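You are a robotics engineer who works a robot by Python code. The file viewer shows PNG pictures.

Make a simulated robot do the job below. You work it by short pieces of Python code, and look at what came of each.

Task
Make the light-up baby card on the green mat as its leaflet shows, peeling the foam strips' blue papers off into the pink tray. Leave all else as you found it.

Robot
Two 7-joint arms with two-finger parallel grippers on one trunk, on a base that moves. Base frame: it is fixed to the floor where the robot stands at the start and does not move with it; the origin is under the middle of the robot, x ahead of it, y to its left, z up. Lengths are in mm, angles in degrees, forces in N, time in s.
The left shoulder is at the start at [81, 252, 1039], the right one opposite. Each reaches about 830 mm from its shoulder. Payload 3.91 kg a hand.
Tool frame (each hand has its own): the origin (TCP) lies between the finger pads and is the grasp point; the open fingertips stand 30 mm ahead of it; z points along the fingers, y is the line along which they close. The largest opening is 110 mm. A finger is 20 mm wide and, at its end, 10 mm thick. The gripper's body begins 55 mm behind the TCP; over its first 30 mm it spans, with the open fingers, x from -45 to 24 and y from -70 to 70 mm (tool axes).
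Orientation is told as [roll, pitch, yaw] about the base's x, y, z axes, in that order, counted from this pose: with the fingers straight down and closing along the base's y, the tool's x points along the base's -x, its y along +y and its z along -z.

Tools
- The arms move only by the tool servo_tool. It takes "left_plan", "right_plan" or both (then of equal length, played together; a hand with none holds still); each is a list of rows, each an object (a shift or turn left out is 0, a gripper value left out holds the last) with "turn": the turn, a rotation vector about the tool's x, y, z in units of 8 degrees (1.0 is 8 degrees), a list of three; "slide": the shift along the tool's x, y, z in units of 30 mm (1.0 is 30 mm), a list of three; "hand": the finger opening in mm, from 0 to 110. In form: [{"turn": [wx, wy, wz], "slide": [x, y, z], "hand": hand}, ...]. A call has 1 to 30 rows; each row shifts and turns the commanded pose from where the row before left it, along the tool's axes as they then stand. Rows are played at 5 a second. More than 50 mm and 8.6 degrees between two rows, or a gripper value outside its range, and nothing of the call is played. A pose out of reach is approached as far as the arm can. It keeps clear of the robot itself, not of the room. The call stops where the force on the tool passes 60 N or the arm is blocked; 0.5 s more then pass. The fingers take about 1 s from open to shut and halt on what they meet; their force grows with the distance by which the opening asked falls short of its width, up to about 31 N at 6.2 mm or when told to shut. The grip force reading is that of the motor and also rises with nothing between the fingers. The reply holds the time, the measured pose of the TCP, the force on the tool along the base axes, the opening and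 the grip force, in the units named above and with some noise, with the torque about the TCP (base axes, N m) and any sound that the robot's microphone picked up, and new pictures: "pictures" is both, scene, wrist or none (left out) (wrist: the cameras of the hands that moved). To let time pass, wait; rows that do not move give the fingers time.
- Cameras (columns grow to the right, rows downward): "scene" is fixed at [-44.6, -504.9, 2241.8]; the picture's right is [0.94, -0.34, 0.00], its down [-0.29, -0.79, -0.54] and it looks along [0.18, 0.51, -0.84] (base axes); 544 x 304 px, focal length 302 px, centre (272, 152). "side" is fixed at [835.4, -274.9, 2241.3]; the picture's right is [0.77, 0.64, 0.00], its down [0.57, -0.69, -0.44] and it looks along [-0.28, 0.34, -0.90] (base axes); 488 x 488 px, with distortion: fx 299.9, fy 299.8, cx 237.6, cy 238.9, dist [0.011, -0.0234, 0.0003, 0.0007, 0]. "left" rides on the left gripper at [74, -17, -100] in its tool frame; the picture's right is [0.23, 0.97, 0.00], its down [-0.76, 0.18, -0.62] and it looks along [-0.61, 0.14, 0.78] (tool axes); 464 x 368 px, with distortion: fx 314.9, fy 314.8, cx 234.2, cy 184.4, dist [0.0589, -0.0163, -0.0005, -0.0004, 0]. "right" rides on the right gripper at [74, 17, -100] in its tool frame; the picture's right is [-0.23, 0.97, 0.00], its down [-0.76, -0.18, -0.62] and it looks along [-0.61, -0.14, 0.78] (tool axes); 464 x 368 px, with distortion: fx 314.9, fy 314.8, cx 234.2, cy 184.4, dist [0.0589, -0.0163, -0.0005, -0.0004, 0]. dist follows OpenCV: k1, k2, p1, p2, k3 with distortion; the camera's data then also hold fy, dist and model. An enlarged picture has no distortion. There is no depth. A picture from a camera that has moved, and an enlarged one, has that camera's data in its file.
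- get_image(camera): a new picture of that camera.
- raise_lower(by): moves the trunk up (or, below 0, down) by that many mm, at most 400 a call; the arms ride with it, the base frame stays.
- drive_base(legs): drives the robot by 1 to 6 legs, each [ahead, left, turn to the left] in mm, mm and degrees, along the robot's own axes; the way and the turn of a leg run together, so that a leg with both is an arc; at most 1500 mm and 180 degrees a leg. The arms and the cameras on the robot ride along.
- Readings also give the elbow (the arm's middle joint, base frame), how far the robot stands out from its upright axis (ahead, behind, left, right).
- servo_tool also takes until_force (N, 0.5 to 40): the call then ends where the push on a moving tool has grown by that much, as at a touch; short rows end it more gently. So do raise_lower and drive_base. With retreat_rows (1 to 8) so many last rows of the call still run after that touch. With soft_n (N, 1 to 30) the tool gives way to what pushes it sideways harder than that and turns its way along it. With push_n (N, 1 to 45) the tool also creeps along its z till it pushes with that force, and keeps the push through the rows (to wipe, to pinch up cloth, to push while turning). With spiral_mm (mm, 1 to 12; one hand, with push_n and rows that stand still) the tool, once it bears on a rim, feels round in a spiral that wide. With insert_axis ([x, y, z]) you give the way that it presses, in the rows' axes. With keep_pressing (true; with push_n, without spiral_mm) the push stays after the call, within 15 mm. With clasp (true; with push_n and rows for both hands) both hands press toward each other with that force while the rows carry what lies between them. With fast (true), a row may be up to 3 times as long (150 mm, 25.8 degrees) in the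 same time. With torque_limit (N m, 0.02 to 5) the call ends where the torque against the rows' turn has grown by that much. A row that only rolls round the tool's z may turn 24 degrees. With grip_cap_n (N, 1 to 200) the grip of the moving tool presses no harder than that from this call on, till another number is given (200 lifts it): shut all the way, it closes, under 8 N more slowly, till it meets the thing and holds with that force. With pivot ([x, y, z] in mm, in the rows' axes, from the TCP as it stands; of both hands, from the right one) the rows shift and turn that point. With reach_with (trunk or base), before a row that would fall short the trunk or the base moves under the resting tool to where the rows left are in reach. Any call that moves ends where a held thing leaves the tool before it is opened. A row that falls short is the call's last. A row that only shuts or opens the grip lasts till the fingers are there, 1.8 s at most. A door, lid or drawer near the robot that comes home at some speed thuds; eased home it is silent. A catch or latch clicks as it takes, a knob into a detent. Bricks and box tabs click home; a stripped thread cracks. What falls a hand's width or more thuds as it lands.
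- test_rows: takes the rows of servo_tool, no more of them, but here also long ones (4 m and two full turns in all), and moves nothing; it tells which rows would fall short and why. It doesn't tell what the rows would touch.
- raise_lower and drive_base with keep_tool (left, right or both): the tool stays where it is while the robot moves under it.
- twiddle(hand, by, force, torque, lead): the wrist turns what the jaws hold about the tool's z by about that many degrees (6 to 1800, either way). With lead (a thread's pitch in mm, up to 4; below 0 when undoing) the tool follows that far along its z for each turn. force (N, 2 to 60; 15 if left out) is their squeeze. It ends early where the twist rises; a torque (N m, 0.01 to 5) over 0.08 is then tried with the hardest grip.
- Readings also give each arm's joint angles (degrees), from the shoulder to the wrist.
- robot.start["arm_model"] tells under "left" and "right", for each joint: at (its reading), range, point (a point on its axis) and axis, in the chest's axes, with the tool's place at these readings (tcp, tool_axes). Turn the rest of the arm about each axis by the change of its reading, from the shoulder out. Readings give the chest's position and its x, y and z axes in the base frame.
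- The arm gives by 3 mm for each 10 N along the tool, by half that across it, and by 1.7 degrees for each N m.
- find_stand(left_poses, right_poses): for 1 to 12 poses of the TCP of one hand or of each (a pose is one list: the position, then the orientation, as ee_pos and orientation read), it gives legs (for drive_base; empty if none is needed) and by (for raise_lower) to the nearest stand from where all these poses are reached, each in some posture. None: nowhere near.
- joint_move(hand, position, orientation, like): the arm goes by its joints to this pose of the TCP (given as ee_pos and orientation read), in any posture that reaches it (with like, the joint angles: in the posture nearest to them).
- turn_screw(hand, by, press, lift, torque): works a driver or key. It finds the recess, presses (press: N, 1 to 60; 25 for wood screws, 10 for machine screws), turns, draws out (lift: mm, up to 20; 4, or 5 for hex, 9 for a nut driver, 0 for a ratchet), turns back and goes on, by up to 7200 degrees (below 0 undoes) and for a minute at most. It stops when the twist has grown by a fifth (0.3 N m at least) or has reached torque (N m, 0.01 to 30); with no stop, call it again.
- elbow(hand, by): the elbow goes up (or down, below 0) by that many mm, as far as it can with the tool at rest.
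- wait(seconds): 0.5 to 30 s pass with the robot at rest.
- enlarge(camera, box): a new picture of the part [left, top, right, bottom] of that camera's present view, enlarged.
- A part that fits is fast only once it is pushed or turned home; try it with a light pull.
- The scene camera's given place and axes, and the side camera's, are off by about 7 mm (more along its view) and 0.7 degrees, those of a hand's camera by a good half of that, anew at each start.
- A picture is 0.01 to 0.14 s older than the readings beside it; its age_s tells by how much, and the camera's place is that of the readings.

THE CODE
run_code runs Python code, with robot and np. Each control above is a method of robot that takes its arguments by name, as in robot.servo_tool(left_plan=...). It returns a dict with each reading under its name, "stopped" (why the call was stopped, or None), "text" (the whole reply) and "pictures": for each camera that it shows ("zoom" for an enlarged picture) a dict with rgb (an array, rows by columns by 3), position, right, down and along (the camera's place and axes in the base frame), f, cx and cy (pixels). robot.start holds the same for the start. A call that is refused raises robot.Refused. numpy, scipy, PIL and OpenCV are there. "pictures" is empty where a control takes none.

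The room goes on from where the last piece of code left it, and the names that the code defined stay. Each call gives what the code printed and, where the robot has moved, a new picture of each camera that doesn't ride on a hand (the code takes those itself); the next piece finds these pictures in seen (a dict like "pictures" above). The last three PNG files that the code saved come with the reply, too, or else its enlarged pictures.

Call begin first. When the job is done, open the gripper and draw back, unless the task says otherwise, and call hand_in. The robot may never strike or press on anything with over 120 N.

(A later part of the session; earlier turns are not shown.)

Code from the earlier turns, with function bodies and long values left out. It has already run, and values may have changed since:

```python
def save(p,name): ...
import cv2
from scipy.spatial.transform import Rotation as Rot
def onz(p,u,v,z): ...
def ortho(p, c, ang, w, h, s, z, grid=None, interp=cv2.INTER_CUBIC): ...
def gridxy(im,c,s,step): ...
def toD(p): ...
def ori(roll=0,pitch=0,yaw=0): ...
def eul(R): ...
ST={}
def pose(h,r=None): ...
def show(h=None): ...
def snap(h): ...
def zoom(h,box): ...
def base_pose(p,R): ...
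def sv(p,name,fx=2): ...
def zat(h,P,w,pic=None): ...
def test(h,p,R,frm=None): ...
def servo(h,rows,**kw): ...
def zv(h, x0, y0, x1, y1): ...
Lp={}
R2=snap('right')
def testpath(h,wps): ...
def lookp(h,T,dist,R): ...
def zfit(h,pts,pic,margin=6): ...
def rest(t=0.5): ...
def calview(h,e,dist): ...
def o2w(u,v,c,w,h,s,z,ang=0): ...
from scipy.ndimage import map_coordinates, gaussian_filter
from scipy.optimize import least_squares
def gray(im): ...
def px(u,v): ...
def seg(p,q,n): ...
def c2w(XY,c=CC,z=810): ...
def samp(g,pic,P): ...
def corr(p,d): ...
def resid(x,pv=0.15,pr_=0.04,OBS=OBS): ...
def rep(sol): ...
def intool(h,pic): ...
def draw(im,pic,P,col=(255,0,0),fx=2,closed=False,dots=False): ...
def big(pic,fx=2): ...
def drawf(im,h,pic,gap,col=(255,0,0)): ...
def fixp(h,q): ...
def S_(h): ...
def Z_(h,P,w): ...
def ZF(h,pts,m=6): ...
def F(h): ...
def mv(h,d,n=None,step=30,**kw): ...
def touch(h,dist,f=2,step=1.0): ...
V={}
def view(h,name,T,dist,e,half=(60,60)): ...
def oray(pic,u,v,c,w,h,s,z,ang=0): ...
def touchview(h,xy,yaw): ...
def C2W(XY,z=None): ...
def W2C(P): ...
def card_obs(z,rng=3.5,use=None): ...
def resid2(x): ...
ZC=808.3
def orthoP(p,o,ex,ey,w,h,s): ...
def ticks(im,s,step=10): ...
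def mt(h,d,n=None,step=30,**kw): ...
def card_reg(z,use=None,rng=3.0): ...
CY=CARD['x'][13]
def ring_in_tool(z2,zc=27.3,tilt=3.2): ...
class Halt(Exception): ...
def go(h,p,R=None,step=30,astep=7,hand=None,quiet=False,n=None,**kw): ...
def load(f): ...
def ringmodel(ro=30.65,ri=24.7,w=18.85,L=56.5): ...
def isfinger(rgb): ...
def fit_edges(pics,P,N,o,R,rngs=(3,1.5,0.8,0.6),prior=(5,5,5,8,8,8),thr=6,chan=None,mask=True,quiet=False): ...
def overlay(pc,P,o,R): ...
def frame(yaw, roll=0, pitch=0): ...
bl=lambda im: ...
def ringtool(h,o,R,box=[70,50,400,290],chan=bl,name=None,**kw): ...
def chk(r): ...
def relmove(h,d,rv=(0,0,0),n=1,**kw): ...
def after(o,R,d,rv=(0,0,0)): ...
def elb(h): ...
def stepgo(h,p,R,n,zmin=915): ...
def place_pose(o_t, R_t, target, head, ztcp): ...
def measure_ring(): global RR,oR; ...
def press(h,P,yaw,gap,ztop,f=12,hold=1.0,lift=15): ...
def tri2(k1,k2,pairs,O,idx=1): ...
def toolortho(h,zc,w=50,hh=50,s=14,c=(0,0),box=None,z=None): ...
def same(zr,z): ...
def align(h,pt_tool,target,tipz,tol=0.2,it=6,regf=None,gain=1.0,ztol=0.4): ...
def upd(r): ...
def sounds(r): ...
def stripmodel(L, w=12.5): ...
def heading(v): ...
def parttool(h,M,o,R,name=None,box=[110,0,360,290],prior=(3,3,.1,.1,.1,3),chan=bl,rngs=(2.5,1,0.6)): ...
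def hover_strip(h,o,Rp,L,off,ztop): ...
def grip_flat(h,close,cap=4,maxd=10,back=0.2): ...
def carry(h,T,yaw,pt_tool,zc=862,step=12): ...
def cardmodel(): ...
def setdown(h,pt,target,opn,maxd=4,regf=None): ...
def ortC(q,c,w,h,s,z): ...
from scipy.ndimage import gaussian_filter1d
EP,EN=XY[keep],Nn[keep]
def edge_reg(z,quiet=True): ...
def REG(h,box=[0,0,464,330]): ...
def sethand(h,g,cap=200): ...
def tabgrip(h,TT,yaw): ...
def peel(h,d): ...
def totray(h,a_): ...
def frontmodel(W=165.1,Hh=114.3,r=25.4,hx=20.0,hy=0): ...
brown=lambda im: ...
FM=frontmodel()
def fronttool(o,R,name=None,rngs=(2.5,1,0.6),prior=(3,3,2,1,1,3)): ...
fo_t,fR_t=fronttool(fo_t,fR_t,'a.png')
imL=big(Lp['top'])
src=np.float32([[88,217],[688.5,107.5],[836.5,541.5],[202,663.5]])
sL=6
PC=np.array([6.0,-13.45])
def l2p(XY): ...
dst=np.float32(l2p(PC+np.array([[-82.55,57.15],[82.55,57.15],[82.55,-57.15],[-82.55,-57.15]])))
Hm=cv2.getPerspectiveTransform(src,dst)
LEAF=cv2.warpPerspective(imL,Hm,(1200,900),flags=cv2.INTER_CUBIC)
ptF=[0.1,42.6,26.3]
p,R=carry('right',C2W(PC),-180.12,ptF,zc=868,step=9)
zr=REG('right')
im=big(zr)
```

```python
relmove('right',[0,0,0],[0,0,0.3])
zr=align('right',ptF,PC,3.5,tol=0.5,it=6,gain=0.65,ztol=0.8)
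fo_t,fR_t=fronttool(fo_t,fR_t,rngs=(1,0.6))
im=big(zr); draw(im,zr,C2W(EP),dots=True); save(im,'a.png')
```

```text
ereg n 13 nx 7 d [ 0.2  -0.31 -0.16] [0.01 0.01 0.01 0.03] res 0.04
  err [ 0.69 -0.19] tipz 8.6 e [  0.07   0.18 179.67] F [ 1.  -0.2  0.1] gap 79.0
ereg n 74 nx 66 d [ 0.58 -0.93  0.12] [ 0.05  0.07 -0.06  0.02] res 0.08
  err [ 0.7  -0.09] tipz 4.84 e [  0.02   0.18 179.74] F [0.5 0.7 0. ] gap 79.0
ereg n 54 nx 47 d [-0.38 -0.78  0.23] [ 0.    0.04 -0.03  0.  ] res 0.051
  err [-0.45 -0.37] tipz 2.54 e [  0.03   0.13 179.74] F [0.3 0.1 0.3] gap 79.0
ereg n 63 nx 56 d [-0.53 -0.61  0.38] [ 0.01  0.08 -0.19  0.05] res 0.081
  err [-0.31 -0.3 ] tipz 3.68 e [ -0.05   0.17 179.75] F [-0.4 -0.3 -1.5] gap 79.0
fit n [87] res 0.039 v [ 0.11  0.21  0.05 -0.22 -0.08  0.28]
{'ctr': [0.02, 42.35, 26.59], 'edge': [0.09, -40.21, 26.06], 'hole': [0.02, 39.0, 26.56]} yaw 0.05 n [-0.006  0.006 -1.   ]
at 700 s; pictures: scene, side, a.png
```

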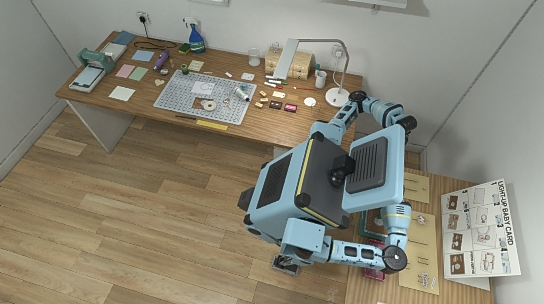

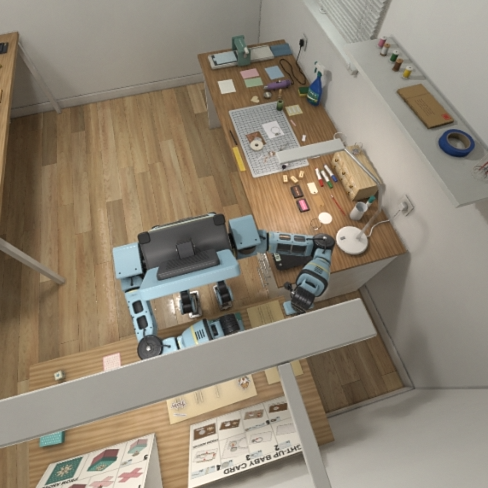

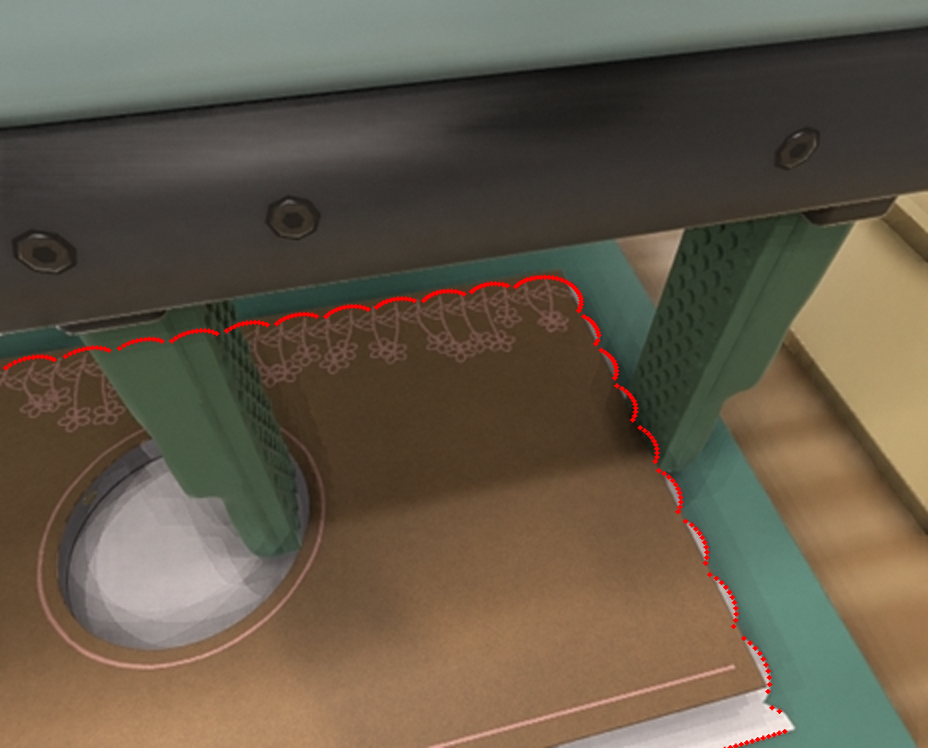

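```python
setdown('right',ptF,PC,85,maxd=6)
sethand('right',110)
go('right',C2W([6,-13])+[5,0,135],ori(0,0,-150),quiet=True)
go('right',C2W([6,-13])+[-22,8,135],ori(0,0,0)); rest(0.5)
def cardview(h,name='a.png',z=3.6):
    zr=REG(h); q=same(zr,ZF(h,C2W([[-83,-77],[95,-77],[-83,50],[95,50]]),2))
    im=ortC(q,PC,200,150,6,ZC+z); return q,im
q,im=cardview('right'); save(ticks(im,6),'a.png')
o_,R_=fit_edges([q],*FM,C2W(PC,ZC+3.5),frame(CY),chan=brown,prior=(3,3,1,1,1,3),rngs=(2,1,.6)); print(W2C(o_)-PC,o_[2]-ZC,heading(R_[:,1])-CY,R_[:,2])
```

```text
ereg n 142 nx 76 d [-0.45 -0.76  0.25] [ 0.03  0.12 -0.02  0.02] res 0.085
down err [ 0.35 -0.21] tipz 0.9 True
right p [596.4 241.8 943. ] e [-0.2 -0.1  0.1] F [0.7 0.4 0. ] gap 109.7 gf 0.1 q [127.8, 4.7, -78.7, 104.2, -82.8, 100.2, -79.6] stop None
ereg n 395 nx 189 d [-0.05 -0.6  -0.34] [0.04 0.03 0.03 0.09] res 0.089
fit n [259] res 0.049 v [-0.03  0.61 -0.57 -0.13 -0.06 -0.11]
[-0.02546418  0.60716355] 2.934450936284975 -0.10767902675280139 [0.00226439 0.0011158  0.99999681]
at 711 s; pictures: scene, side, a.png
```

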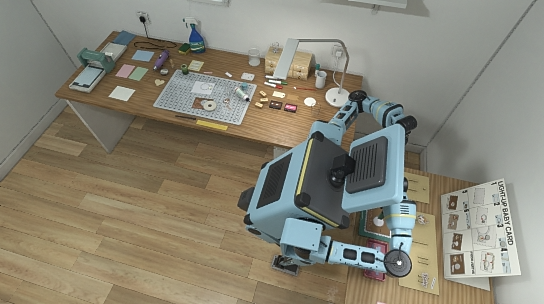

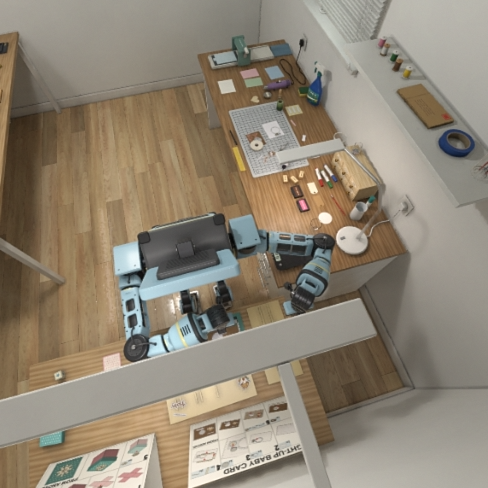

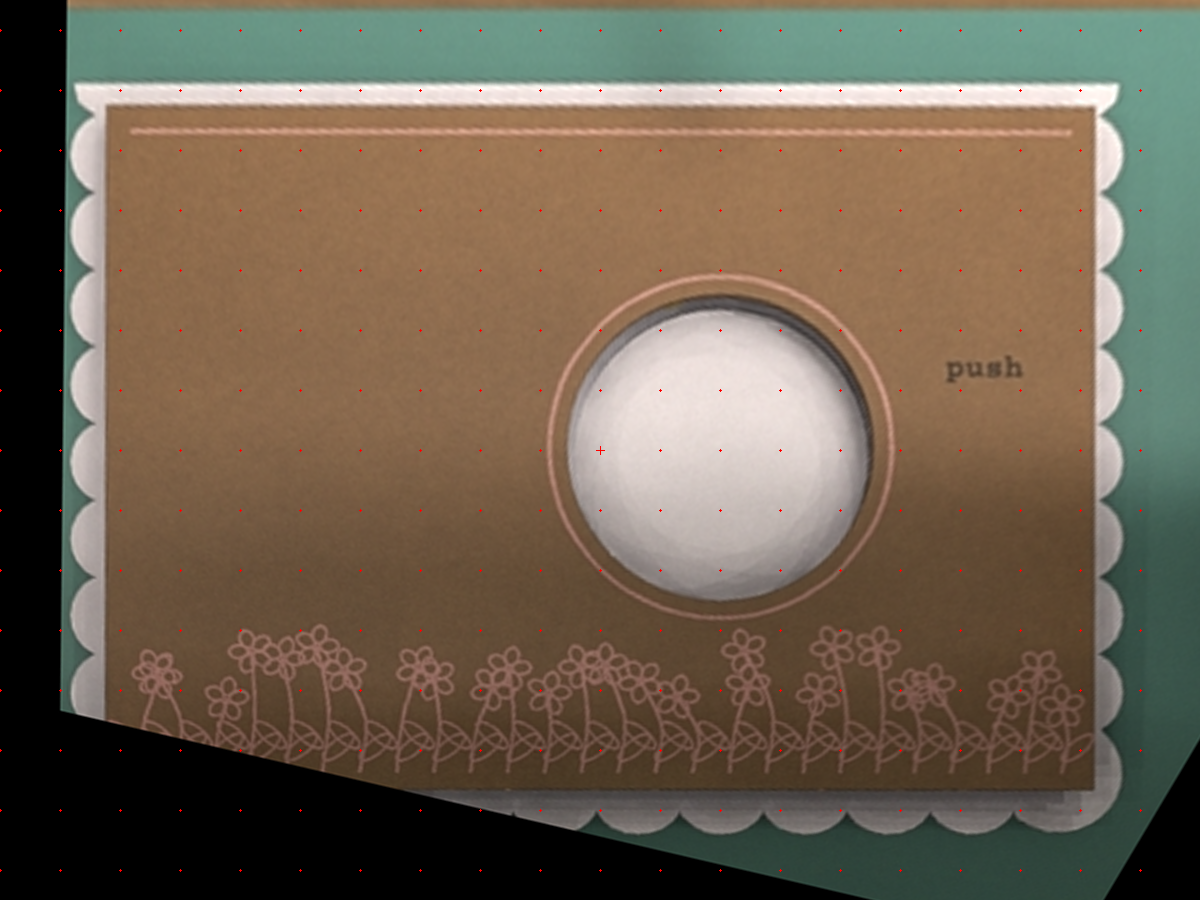

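```python
sethand('right',3)
for xy in([6,28.3],[6,-54.8],[-62,-28],[-62,0],[-35,28.3],[47,28.3],[47,-54.8],[-35,-54.8]):
    press('right',C2W(xy),CY,3,ZC+3.6,f=15,lift=10)
mv('right',[0,0,40]); sethand('right',110)
view('right','dA',[835,-10,812],230,(0,0,0),(50,42))
view('right','dB',[835,-10,812],230,(0,0,-90),(50,42))
O=([835,-10],100,110,7,812)
save(np.hstack([ticks(ortho(V[k][1],O[0],0,*O[1:]),7) for k in('dA','dB')]),'a.png')
```

```text
press at [ 4.  27.7] touch z 5.0 tip z 4.6 F [-1.  -1.   8.4] []
press at [  4.9 -54.3] touch z 2.7 tip z 2.5 F [-2.3 -3.  11.7] []
press at [-63.4 -26.6] touch z 4.1 tip z 3.9 F [-0.1 -0.8  9.3] []
press at [-61.5  -0.2] touch z 4.8 tip z 4.5 F [ 0.6 -0.7 10.2] []
press at [-34.7  27.9] touch z 5.1 tip z 4.7 F [ 0.9 -0.5  8. ] []
press at [47.7 29.6] touch z 4.1 tip z 3.3 F [-0.2 -1.8  8.9] []
press at [ 48.1 -55.4] touch z 4.5 tip z 4.0 F [ 0.3 -1.4 11.2] []
press at [-33.8 -54.8] touch z 4.5 tip z 4.3 F [ 0.  -1.8 12.1] []
right p [813.9  -4.9 922. ] e [ 0.1  0.2 -0. ] F [-0.2 -0.3 -0.1] gap 109.8 gf 0.2 q [123.5, 30.9, -77.9, 79.0, -92.2, 101.9, -132.1] stop None
right p [839.7  11.6 918.8] e [  0.4  -0.3 -90. ] F [ 0.4  0.5 -0.7] gap 109.8 gf 0.1 q [124.6, 25.2, -78.9, 70.1, -93.6, 101.1, -45.4] stop None
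at 770 s; pictures: scene, side, a.png
```

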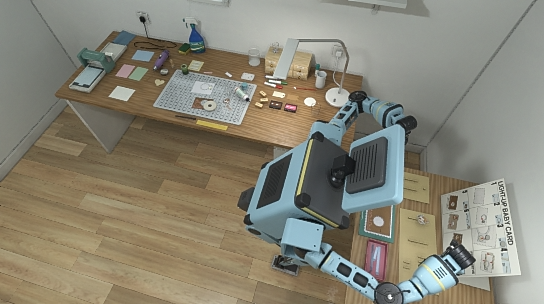

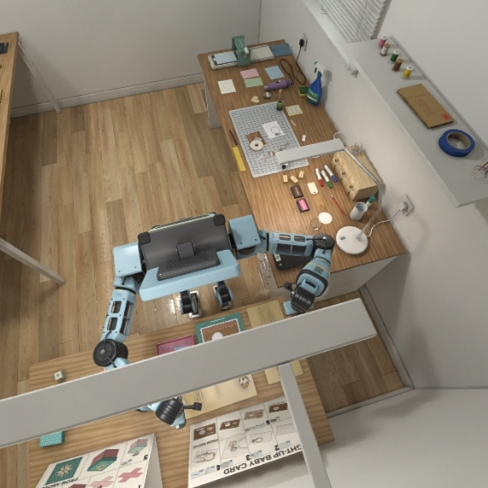

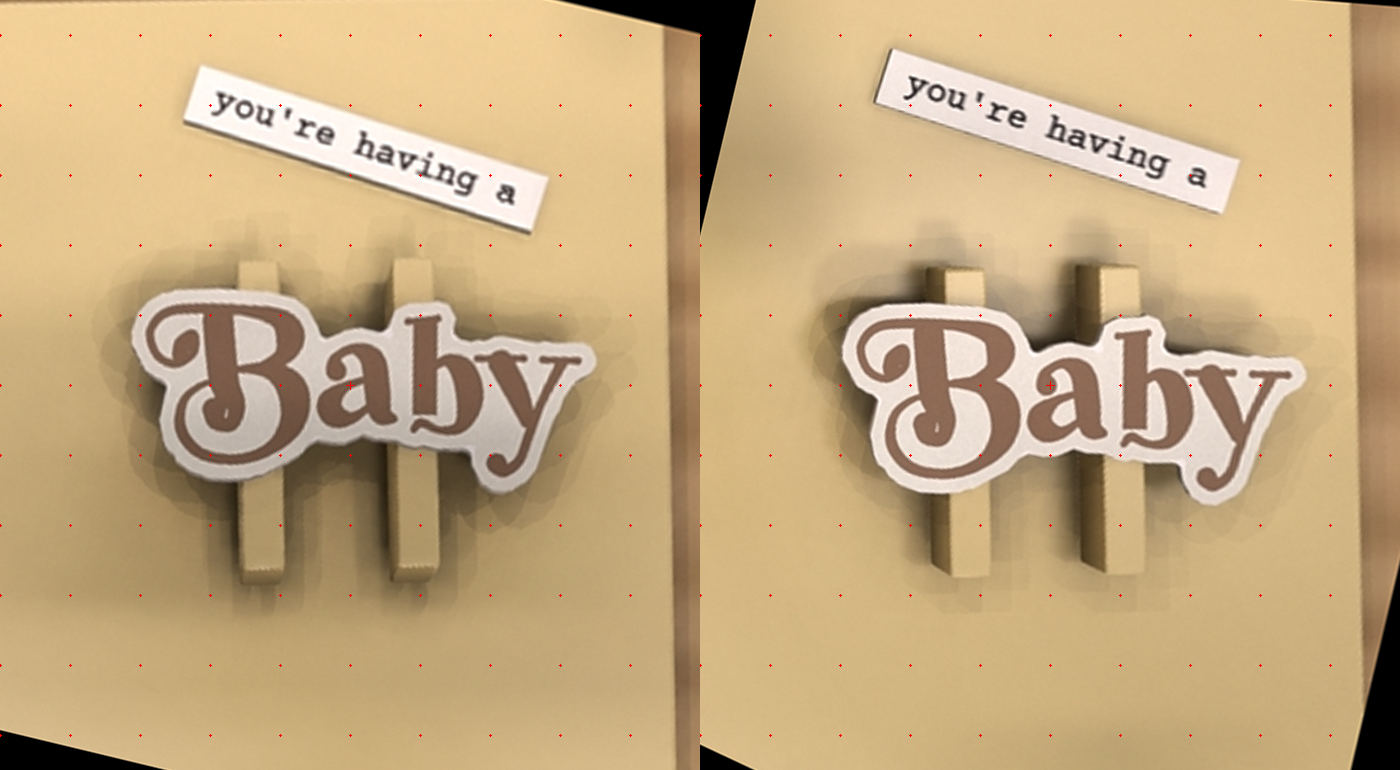

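```python
T_=tri2('dA','dB',{'c1':((201,66),(892,48)),'c2':((548,177),(1240,160)),'c3':((530,231),(1221,213)),'c4':((183,121),(876,101)),'B':((226,412),(936,427)),'ytip':((596,354),(1305,372)),'rail':((432,259),(1138,267))},O)
def rectmodel(W,Hh):
    P=[];N=[]
    for s in(-1,1):
        x=np.linspace(-W/2+1,W/2-1,36); P.append(np.stack([x,x*0+s*Hh/2],1)); N.append(np.tile([0,s],(36,1)))
        y=np.linspace(-Hh/2+1,Hh/2-1,10); P.append(np.stack([y*0+s*W/2,y],1)); N.append(np.tile([s,0],(10,1)))
    P=np.vstack(P);N=np.vstack(N).astype(float); return np.c_[P,np.zeros(len(P))],np.c_[N,np.zeros(len(N))]
print(np.linalg.norm(T_['c1']-T_['c2']),np.linalg.norm(T_['c4']-T_['c3']),np.linalg.norm(T_['c1']-T_['c4']),np.linalg.norm(T_['c2']-T_['c3']))
s=V['dA'][0]; save(ticks(ortho(s,[880,30],0,260,160,4,803),4),'b.png')
# leaflet foot and top corner from earlier views
print(onz(R2,464-477/2,368-288/2,803))
```

```text
c1 [883.6  11.1 807.5] [0.08 0.08]
c2 [867.2 -39.5 807.8] [0.11 0.11]
c3 [859.5 -36.9 807.5] [0.08 0.08]
c4 [875.7  13.6 807.4] [0.27 0.27]
B [829.6   7.8 815.8] [0.08 0.08]
ytip [837.4 -43.8 816.3] [0.08 0.08]
rail [851.9 -21.4 814.1] [0.08 0.08]
53.14844197284861 53.0222757546669 8.201168918440253 8.135830145909804
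[915.88161756  19.64442925 803.        ]
at 770 s; pictures: b.png
```

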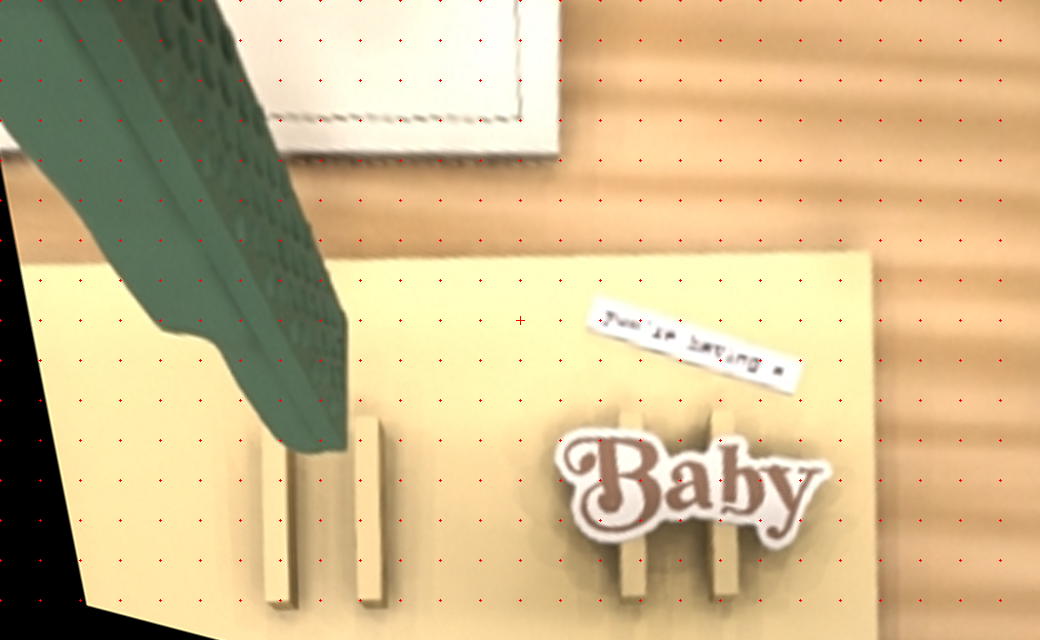

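```python
XM=rectmodel(53.1,8.15); xo=np.mean([T_[k] for k in('c1','c2','c3','c4')],0); xR=frame(heading(T_['c2']+T_['c3']-T_['c1']-T_['c4'])+90); print(xo,heading(xR[:,1]))
white=lambda im: im[...,2]
G=xo-xR[:,0]*4; Rg=ori(0,0,heading(xR[:,1])-90)
print(test('right',G+[0,0,30],Rg))
sethand('right',13)
go('right',G+[0,0,30+45],Rg,step=15); go('right',G+[0,0,30+11],Rg,step=10); rest(0.5)
def fit2d(h,M,o,R,chan,name=None,box=[110,40,360,260],rngs=(2.5,1,0.6),z=None):
    # planar fit (x, y, yaw) at a fixed height in the tool frame
    z=z or zoom(h,box); q=intool(h,z); o,R=fit_plane(q,M,o,R,chan,rngs)
    print('in tool',o.round(2),'yaw',np.degrees(np.arctan2(R[1,1],R[0,1])).round(2))
    if name:
        im=overlay(q,M[0],o,R); g=ST[h+'_finger_gap']/2
        for s in(-1,1): draw(im,q,[[i*10,s*(g+j*10),o[2]] for i,j in((1,0),(1,1),(-1,1),(-1,0))],(0,0,255),closed=True)
        save(im,name)
    return o,R
def fit_plane(pc,M,o,R,chan,rngs=(2.5,1,0.6),thr=8):
    P,N=M; c=gaussian_filter(chan(pc['rgb'].astype(np.float32)),0.7); bad=cv2.dilate(isfinger(pc['rgb']).astype(np.uint8),np.ones((5,5))).astype(float)
    o=np.array(o,float)
    for rg in rngs:
        t=np.arange(-rg,rg+.01,.05); W=(P[:,None]+N[:,None]*t[None,:,None])@R.T+o; pr=samp(c,pc,W)
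        ok=~np.isnan(pr).any(1)&(np.nan_to_num(samp(bad,pc,W)).max(1)<.1); pr=np.nan_to_num(pr)
        g=-np.gradient(gaussian_filter(pr,(0,1.5)),axis=1)/.05; j=(g*np.exp(-(t/rg)**2*.4)).argmax(1); ok&=(g.max(1)>thr)&(j>1)&(j<len(t)-2)
        p,n,d=P[ok],N[ok],t[j][ok]; A=np.c_[n[:,0],n[:,1],np.radians(p[:,0]*n[:,1]-p[:,1]*n[:,0]),np.ones(len(p))]
        s=least_squares(lambda v: np.concatenate([(A@v-d)/0.15,v/[5,5,5,.2]]),np.zeros(4),loss='soft_l1'); v=s.x
        o=o+R@[v[0],v[1],0]; R=R@Rot.from_euler('z',v[2],degrees=True).as_matrix()
    print('plane fit n',ok.sum(),'res',(np.median(abs(s.fun))*.15).round(3),'grow',v[3].round(2)); return o,R
s=S_('right'); xo_t,xR_t=fit2d('right',XM,(xo-s['p'])@s['R'],s['R'].T@xR,white,'a.png')
```

```text
[871.50286165 -12.92275887 807.57678343] -17.89210132930418
every row is in reach
right p [874.6 -10.1 882.7] e [  -0.2    0.  -108.1] F [-0.7 -0.  -1.6] gap 13.4 gf 0.0 q [122.0, 22.4, -79.8, 58.4, -96.0, 97.4, -36.4] stop None
right p [872.8  -9.1 848.4] e [   0.3    0.4 -107.6] F [ 0.1 -0.4 -0.1] gap 13.4 gf 0.0 q [118.9, 23.3, -80.7, 60.4, -97.5, 93.9, -35.9] stop None
plane fit n 61 res 0.033 grow 0.03
in tool [-3.55  0.12 41.85] yaw 90.19
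at 774 s; pictures: scene, side, a.png
```

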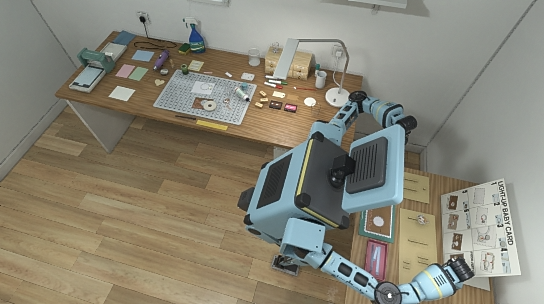

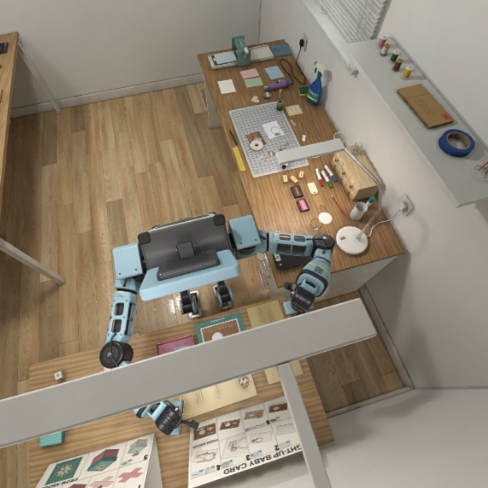

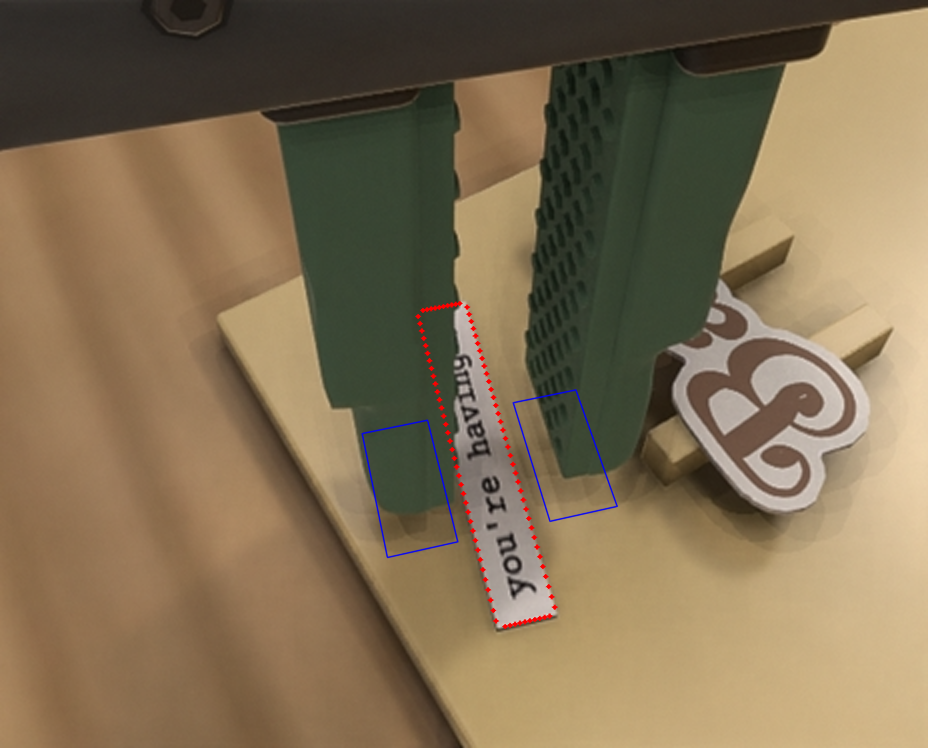

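```python
p,R=pose('right'); go('right',p+[0,0,-5],Rg,n=2)
r=mv('right',[0,0,-10],n=20,until_force=1.5); print(r['stopped']); mv('right',[0,0,-0.4]); rest(0.5); show('right')
xo_t[2]=28.7; xo_t,xR_t=fit2d('right',XM,xo_t,xR_t,white); xo_pre=xo_t.copy()
servo('right',[{'hand':5},{'hand':5}],grip_cap_n=2.5); rest(0.6); show('right')
xo_t,xR_t=fit2d('right',XM,xo_t,xR_t,white); a=zoom('right',[150,80,320,215])
r=mv('right',[0,0,5],n=4); print(r['stopped']); rest(1.0); show('right')
xo_t,xR_t=fit2d('right',XM,xo_t,xR_t,white); b=zoom('right',[150,80,320,215])
save(np.hstack([big(a,1.6),big(b,1.6)]),'a.png')
```

```text
right p [871.6  -8.9 845.1] e [   0.1   -0.3 -108.3] F [0.2 0.6 0.6] gap 13.4 gf 0.1 q [118.6, 22.9, -81.0, 59.9, -97.8, 94.0, -35.4] stop None
stopped in row 18 (right hand): the force on the tool changed by as much as was asked; the commanded pose now lies on the row's line, as far along as the tool got
right p [872.8  -7.8 836. ] e [   0.1   -0.3 -108.3] F [ 0.5 -1.1  0.1] gap 13.4 gf 0.1 q [118.0, 22.9, -81.2, 59.9, -98.1, 93.3, -35.5] stop None
plane fit n 57 res 0.025 grow 0.03
in tool [-3.98  0.81 28.7 ] yaw 89.5
right p [872.7  -7.8 836.1] e [   0.1   -0.3 -108.3] F [-0.5  0.9  0. ] gap 7.5 gf 18.6 q [118.0, 22.9, -81.2, 59.9, -98.0, 93.3, -35.5] stop None
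plane fit n 34 res 0.026 grow 0.03
in tool [-3.8  -0.25 28.7 ] yaw 89.87
None
right p [870.9  -8.  840.5] e [   0.1   -0.3 -108.2] F [-0.7 -0.2  0.1] gap 7.5 gf 17.9 q [118.3, 23.0, -81.1, 60.0, -97.9, 93.7, -35.4] stop None
plane fit n 36 res 0.036 grow 0.1
in tool [-3.85 -0.31 28.7 ] yaw 90.16
at 784 s; pictures: scene, side, a.png
```

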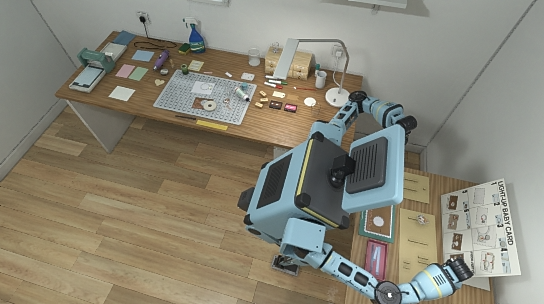

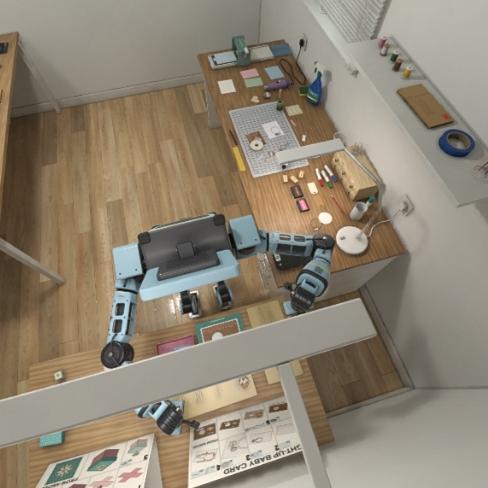

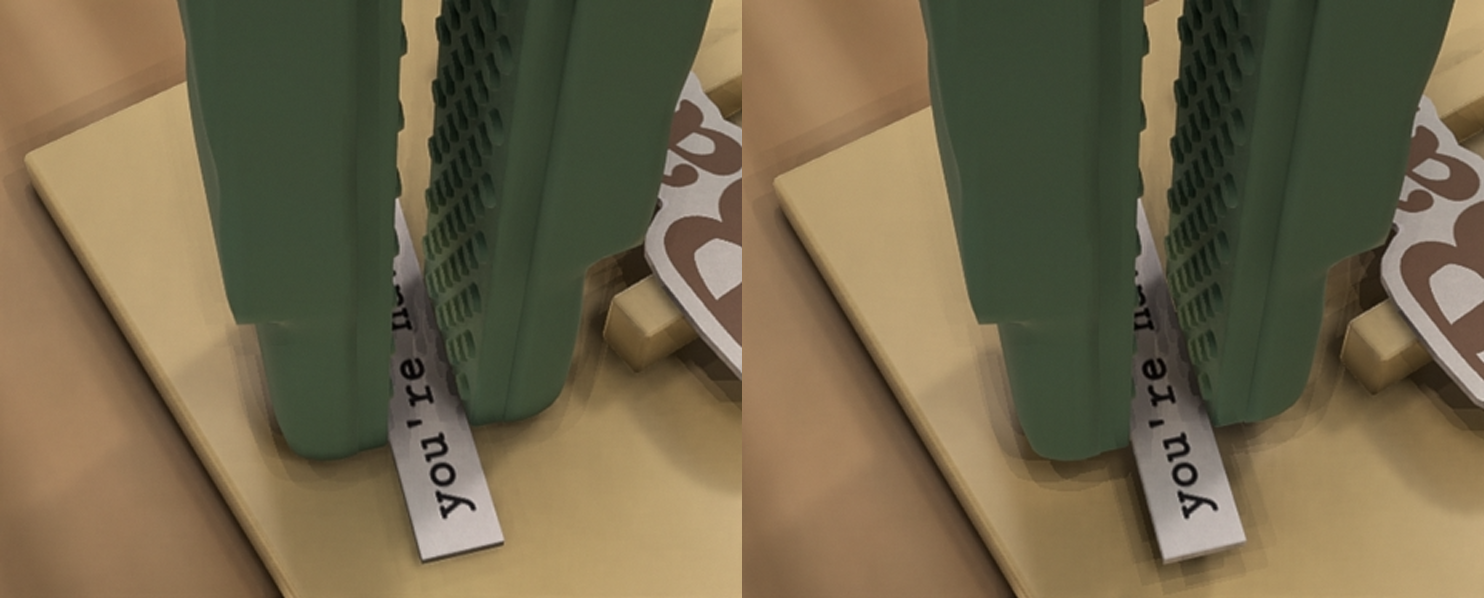

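```python
r=mv('right',[0,0,-7],n=14,until_force=1.5); print(r['stopped']); rest(0.5)
servo('right',[{'hand':13},{'hand':13}]); mv('right',[0,0,-0.5]); rest(0.5); show('right')
xo_t,xR_t=fit2d('right',XM,xo_t,xR_t,white)
servo('right',[{'hand':7.0},{'hand':7.0}],grip_cap_n=2.5); rest(0.6); show('right')
r=mv('right',[0,0,5],n=4); print(r['stopped']); rest(1.0); show('right')
xo_t,xR_t=fit2d('right',XM,xo_t,xR_t,white); b=zoom('right',[150,80,320,215]); sv(b,'a.png')
```

```text
stopped in row 11 (right hand): the force on the tool changed by as much as was asked; the commanded pose now lies on the row's line, as far along as the tool got
right p [872.2  -8.  836.9] e [   0.1   -0.3 -108.2] F [ 0.5  0.6 -0.7] gap 13.5 gf 0.1 q [117.9, 22.9, -81.2, 59.9, -98.1, 93.3, -35.5] stop None
plane fit n 62 res 0.026 grow 0.03
in tool [-3.85 -0.53 28.69] yaw 89.97
right p [872.1  -7.9 836.9] e [   0.1   -0.2 -108.2] F [-0.3  0.1 -0.3] gap 7.0 gf 24.0 q [117.9, 22.9, -81.2, 59.9, -98.0, 93.3, -35.5] stop None
None
right p [871.   -7.7 841.3] e [   0.    -0.1 -108.2] F [ 0.1 -0.1 -0.7] gap 7.0 gf 24.0 q [118.3, 23.0, -81.0, 60.0, -97.9, 93.6, -35.4] stop None
plane fit n 26 res 0.034 grow 0.08
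in tool [-3.91 -0.32 28.69] yaw 90.04
at 793 s; pictures: scene, side, a.png
```

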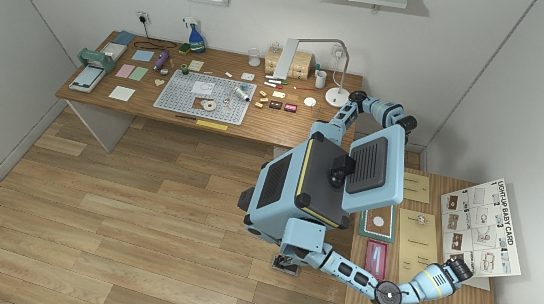

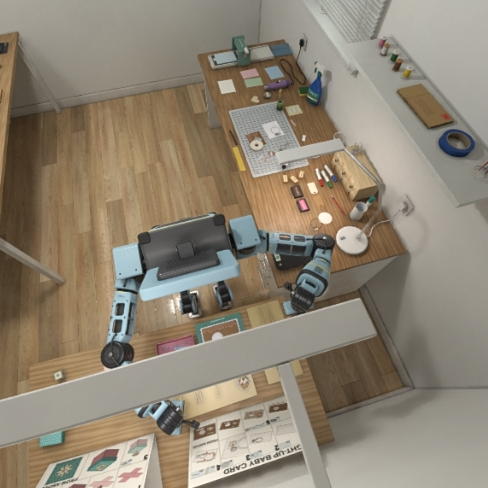

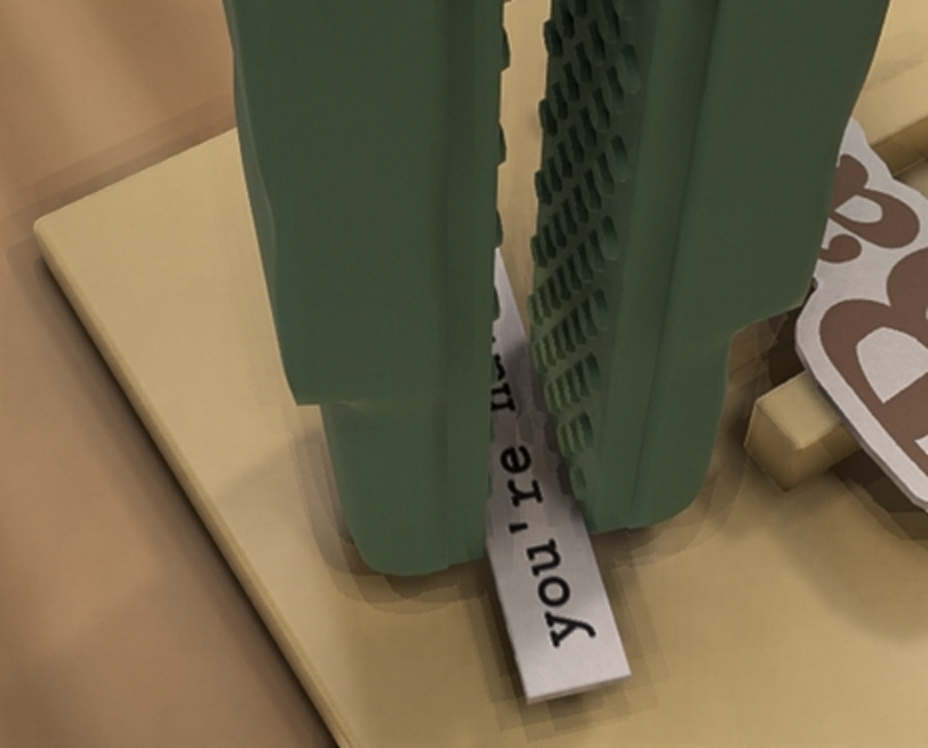

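```python
r=mv('right',[0,0,-7],n=14,until_force=1.5); print(r['stopped']); rest(0.5)
servo('right',[{'hand':13},{'hand':13}]); mv('right',[0,0,-0.5]); rest(0.5); show('right')
servo('right',[{'hand':7.9},{'hand':7.9}],grip_cap_n=2.5)
for i in range(4): rest(0.5); print(ST['right_finger_gap'],ST['right_grasp_force'])
xo_t,xR_t=fit2d('right',XM,xo_t,xR_t,white)
```

```text
stopped in row 13 (right hand): the force on the tool changed by as much as was asked; the commanded pose now lies on the row's line, as far along as the tool got
right p [871.8  -8.8 836. ] e [   0.    -0.2 -108.2] F [0.2 0.8 0.4] gap 13.2 gf 0.0 q [117.9, 23.0, -81.1, 60.0, -98.1, 93.3, -35.4] stop None
8.0 3.1
8.1 3.2
8.1 3.1
8.1 2.7
plane fit n 36 res 0.024 grow 0.03
in tool [-3.71 -0.28 28.7 ] yaw 89.96
at 800 s; pictures: scene, side, 1203_zoom.png
```

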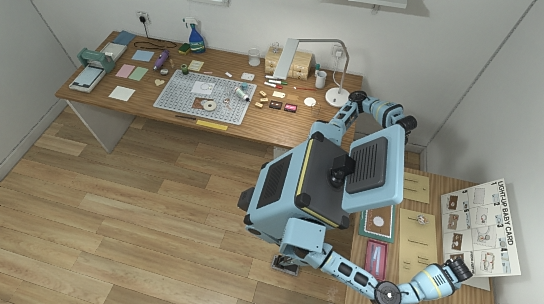

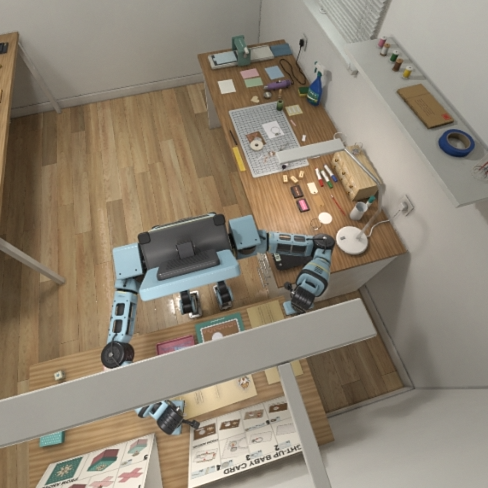

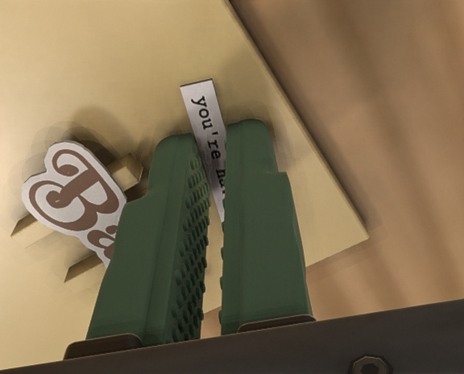

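```python
chk(mv('right',[0,0,5],n=4)); rest(2); show('right')
xo_t,xR_t=fit2d('right',XM,xo_t,xR_t,white); a=zoom('right',[150,80,320,215])
TS=PC+[-45.1,36.3]; pt=[xo_t[0],xo_t[1],29]
p,R=carry('right',C2W(TS),-90+CY,pt,zc=854,step=10); rest(0.5); show('right')
xo_t,xR_t=fit2d('right',XM,xo_t,xR_t,white); b=zoom('right',[150,80,320,215])
save(np.hstack([big(a,1.6),big(b,1.6)]),'a.png')
zr=REG('right'); print(eul(zr['R']))
```

```text
right p [871.3  -8.5 839.7] e [   0.1   -0.1 -108.2] F [-0.9 -0.4  0.3] gap 8.1 gf 3.1 q [118.3, 23.0, -81.0, 60.1, -97.9, 93.7, -35.4] stop None
plane fit n 43 res 0.035 grow 0.07
in tool [-3.75 -0.19 28.7 ] yaw 89.91
right p [653.7 278.9 855.3] e [  0.2   0.  -90. ] F [0.7 0.5 0.5] gap 8.1 gf 2.6 q [117.1, -1.2, -82.3, 89.3, -96.7, 97.7, -0.5] stop None
plane fit n 27 res 0.02 grow 0.1
in tool [-3.39 -0.25 28.7 ] yaw 90.03
ereg n 316 nx 128 d [-0.13 -0.78 -0.02] [ 0.04  0.03 -0.01 -0.  ] res 0.092
[  0.07788874  -0.04215369 -90.00971119]
at 813 s; pictures: scene, side, a.png
```

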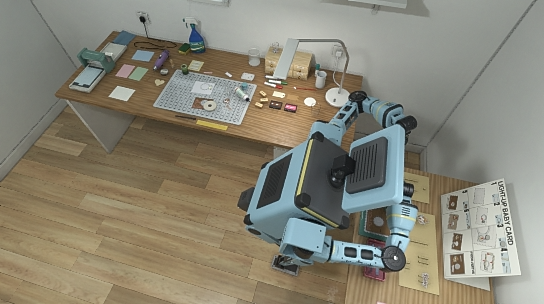

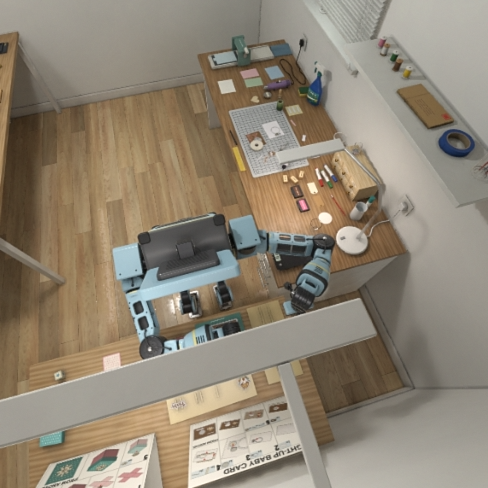

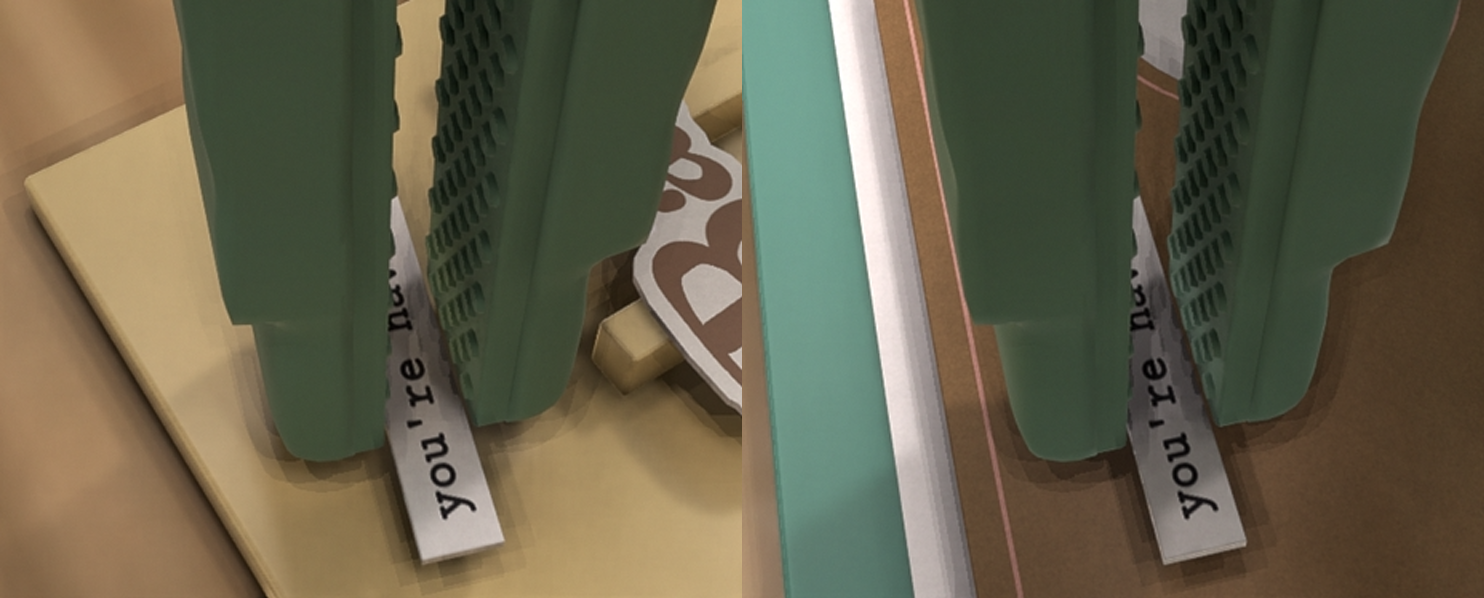

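```python
relmove('right',[0,0,0],[0,0,0.35])
zr=align('right',pt,TS,6.5,tol=0.55,it=6,gain=0.7,ztol=0.9)
setdown('right',pt,TS,13,maxd=6)
sethand('right',2)
for dx in(0,-15,15): press('right',C2W(TS+[dx,0]),-90+CY,2,ZC+5.3,f=13,lift=8)
mv('right',[0,0,20]); sethand('right',110)
go('right',C2W([6,-13])+[-22,8,135],ori(0,0,0)); rest(0.5)
q,im=cardview('right',z=5); save(cv2.addWeighted(im,.6,LEAF,.4,0),'a.png')
```

```text
ereg n 314 nx 126 d [-0.19 -0.74 -0.02] [ 0.03  0.02 -0.    0.  ] res 0.078
  err [ 3.32 -1.62] tipz 16.59 e [  0.08  -0.05 -90.02] F [-0.6 -0.2 -0.1] gap 8.1
ereg n 283 nx 118 d [ 0.8  -0.45  0.44] [ 0.01  0.04 -0.01 -0.01] res 0.088
  err [1.28 0.08] tipz 6.58 e [ -0.04   0.02 -90.02] F [0.8 0.2 0.1] gap 8.1
ereg n 283 nx 117 d [ 0.42 -1.04  0.93] [ 0.01  0.09 -0.07  0.03] res 0.077
  err [-0.15 -0.17] tipz 6.84 e [  0.04  -0.02 -90.03] F [-0.1 -0.1  0.4] gap 8.1
ereg n 278 nx 117 d [0.05 0.07 0.29] [ 0.03  0.01 -0.02  0.02] res 0.073
down err [-0.21 -0.33] tipz 4.63 True
press at [-39.9  23.2] touch z 5.7 tip z 5.0 F [ 0.6 -1.4  8.3] []
press at [-55.5  23.3] touch z 5.7 tip z 4.0 F [ 0.3 -0.5  7.8] []
press at [-23.3  25.5] touch z 5.7 tip z 3.4 F [ 0.2 -0.7  6. ] []
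right p [597.4 239.6 940.8] e [ 0.1 -0.2 -0.1] F [-0.4  0.8  0.8] gap 110.0 gf 0.0 q [128.7, 5.0, -78.7, 104.3, -82.3, 100.0, -79.5] stop None
ereg n 380 nx 191 d [ 0.44  0.66 -0.23] [-0.08  0.02 -0.04 -0.01] res 0.1
at 845 s; pictures: scene, side, a.png
```

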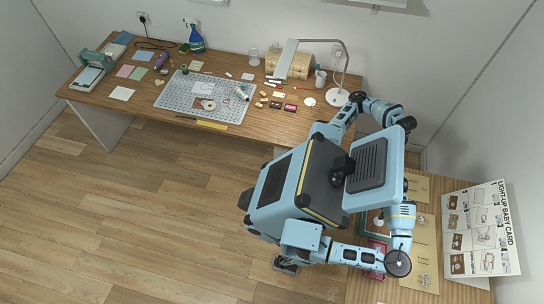

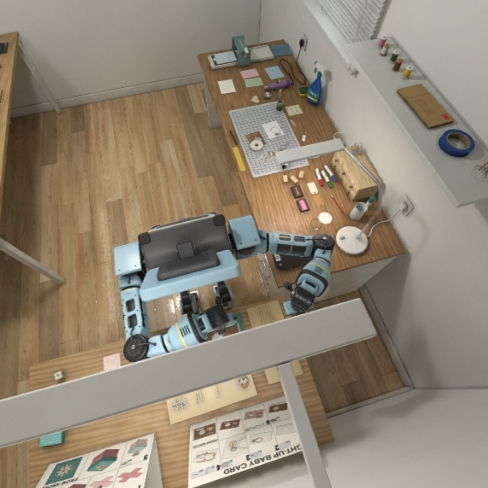

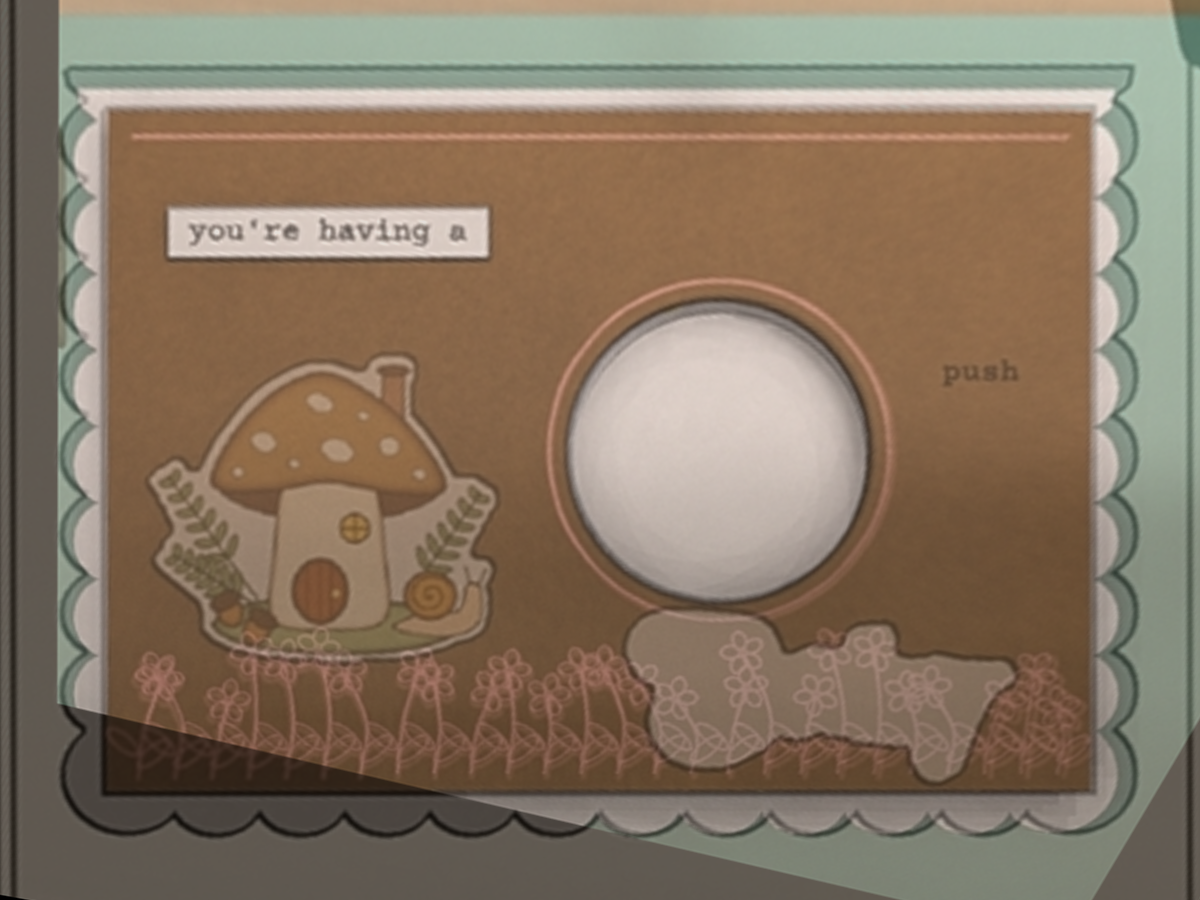

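```python
from scipy.ndimage import binary_fill_holes,label
def silhouette(box,seed):
    x0,y0,x1,y1=box; c=cv2.resize(LEAF[y0:y1,x0:x1].astype(np.float32),None,fx=3,fy=3,interpolation=cv2.INTER_CUBIC)
    m=(c[...,2]>108)&(c[...,0]/(c[...,2]+1)<1.42)
    m=cv2.morphologyEx(m.astype(np.uint8),cv2.MORPH_CLOSE,cv2.getStructuringElement(cv2.MORPH_ELLIPSE,(9,9))); m=binary_fill_holes(m)
    m=cv2.morphologyEx(m.astype(np.uint8),cv2.MORPH_OPEN,cv2.getStructuringElement(cv2.MORPH_ELLIPSE,(15,15)))
    ct=max(cv2.findContours(m,cv2.RETR_EXTERNAL,cv2.CHAIN_APPROX_NONE)[0],key=cv2.contourArea)[:,0].astype(float)
    ct=(ct+.5)/3-.5+[x0,y0]; XY=np.stack([(ct[:,0]-600)/6,-(ct[:,1]-450)/6],1)+PC
    XY=gaussian_filter1d(XY,5,axis=0,mode='wrap'); mm=cv2.moments(XY.astype(np.float32)); cen=np.array([mm['m10'],mm['m01']])/mm['m00']
    Tn=np.roll(XY,-8,0)-np.roll(XY,8,0); Tn/=np.linalg.norm(Tn,axis=1)[:,None]; Nn=np.stack([Tn[:,1],-Tn[:,0]],1)
    if ((XY-cen)*Nn).sum(1).mean()<0: Nn=-Nn
    P=(XY-cen)[::16]; N=Nn[::16]; return cen,(np.c_[P,np.zeros(len(P))],np.c_[N,np.zeros(len(N))])
BC,BM=silhouette((610,607,1030,788),None); MC,MM=silhouette((135,345,510,668),None)
print(BC,MC,np.ptp(BM[0],axis=0),np.ptp(MM[0],axis=0))
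im=LEAF.copy()
for c_,M_ in((BC,BM),(MC,MM)):
    for p_ in l2p(M_[0][:,:2]+c_): cv2.circle(im,(int(round(p_[0])),int(round(p_[1]))),1,(0,0,255),-1)
save(im[330:800,120:1050],'a.png')
res=[]
for k in('dA','dB'):
    o_,R_=fit_plane(V[k][1],BM,[833.5,-9,816],frame(0),white,rngs=(3,2,1,.7)); res.append((o_,R_)); print(o_,heading(R_[:,1]))
save(np.hstack([overlay(V[k][1],BM[0],*r_) for k,r_ in zip(('dA','dB'),res)]),'b.png')
```

```text
[ 39.84117705 -53.63406203] [-39.24983106 -25.62744208] [64.47129168 28.36961026  0.        ] [57.52317037 50.76802165  0.        ]
plane fit n 180 res 0.079 grow 0.33
[833.32307678  -8.57873524 816.        ] 0.9811658210919694
plane fit n 179 res 0.09 grow 0.29
[833.62659702  -8.71204432 816.        ] 1.0314142705618732
at 845 s; pictures: a.png, b.png
```

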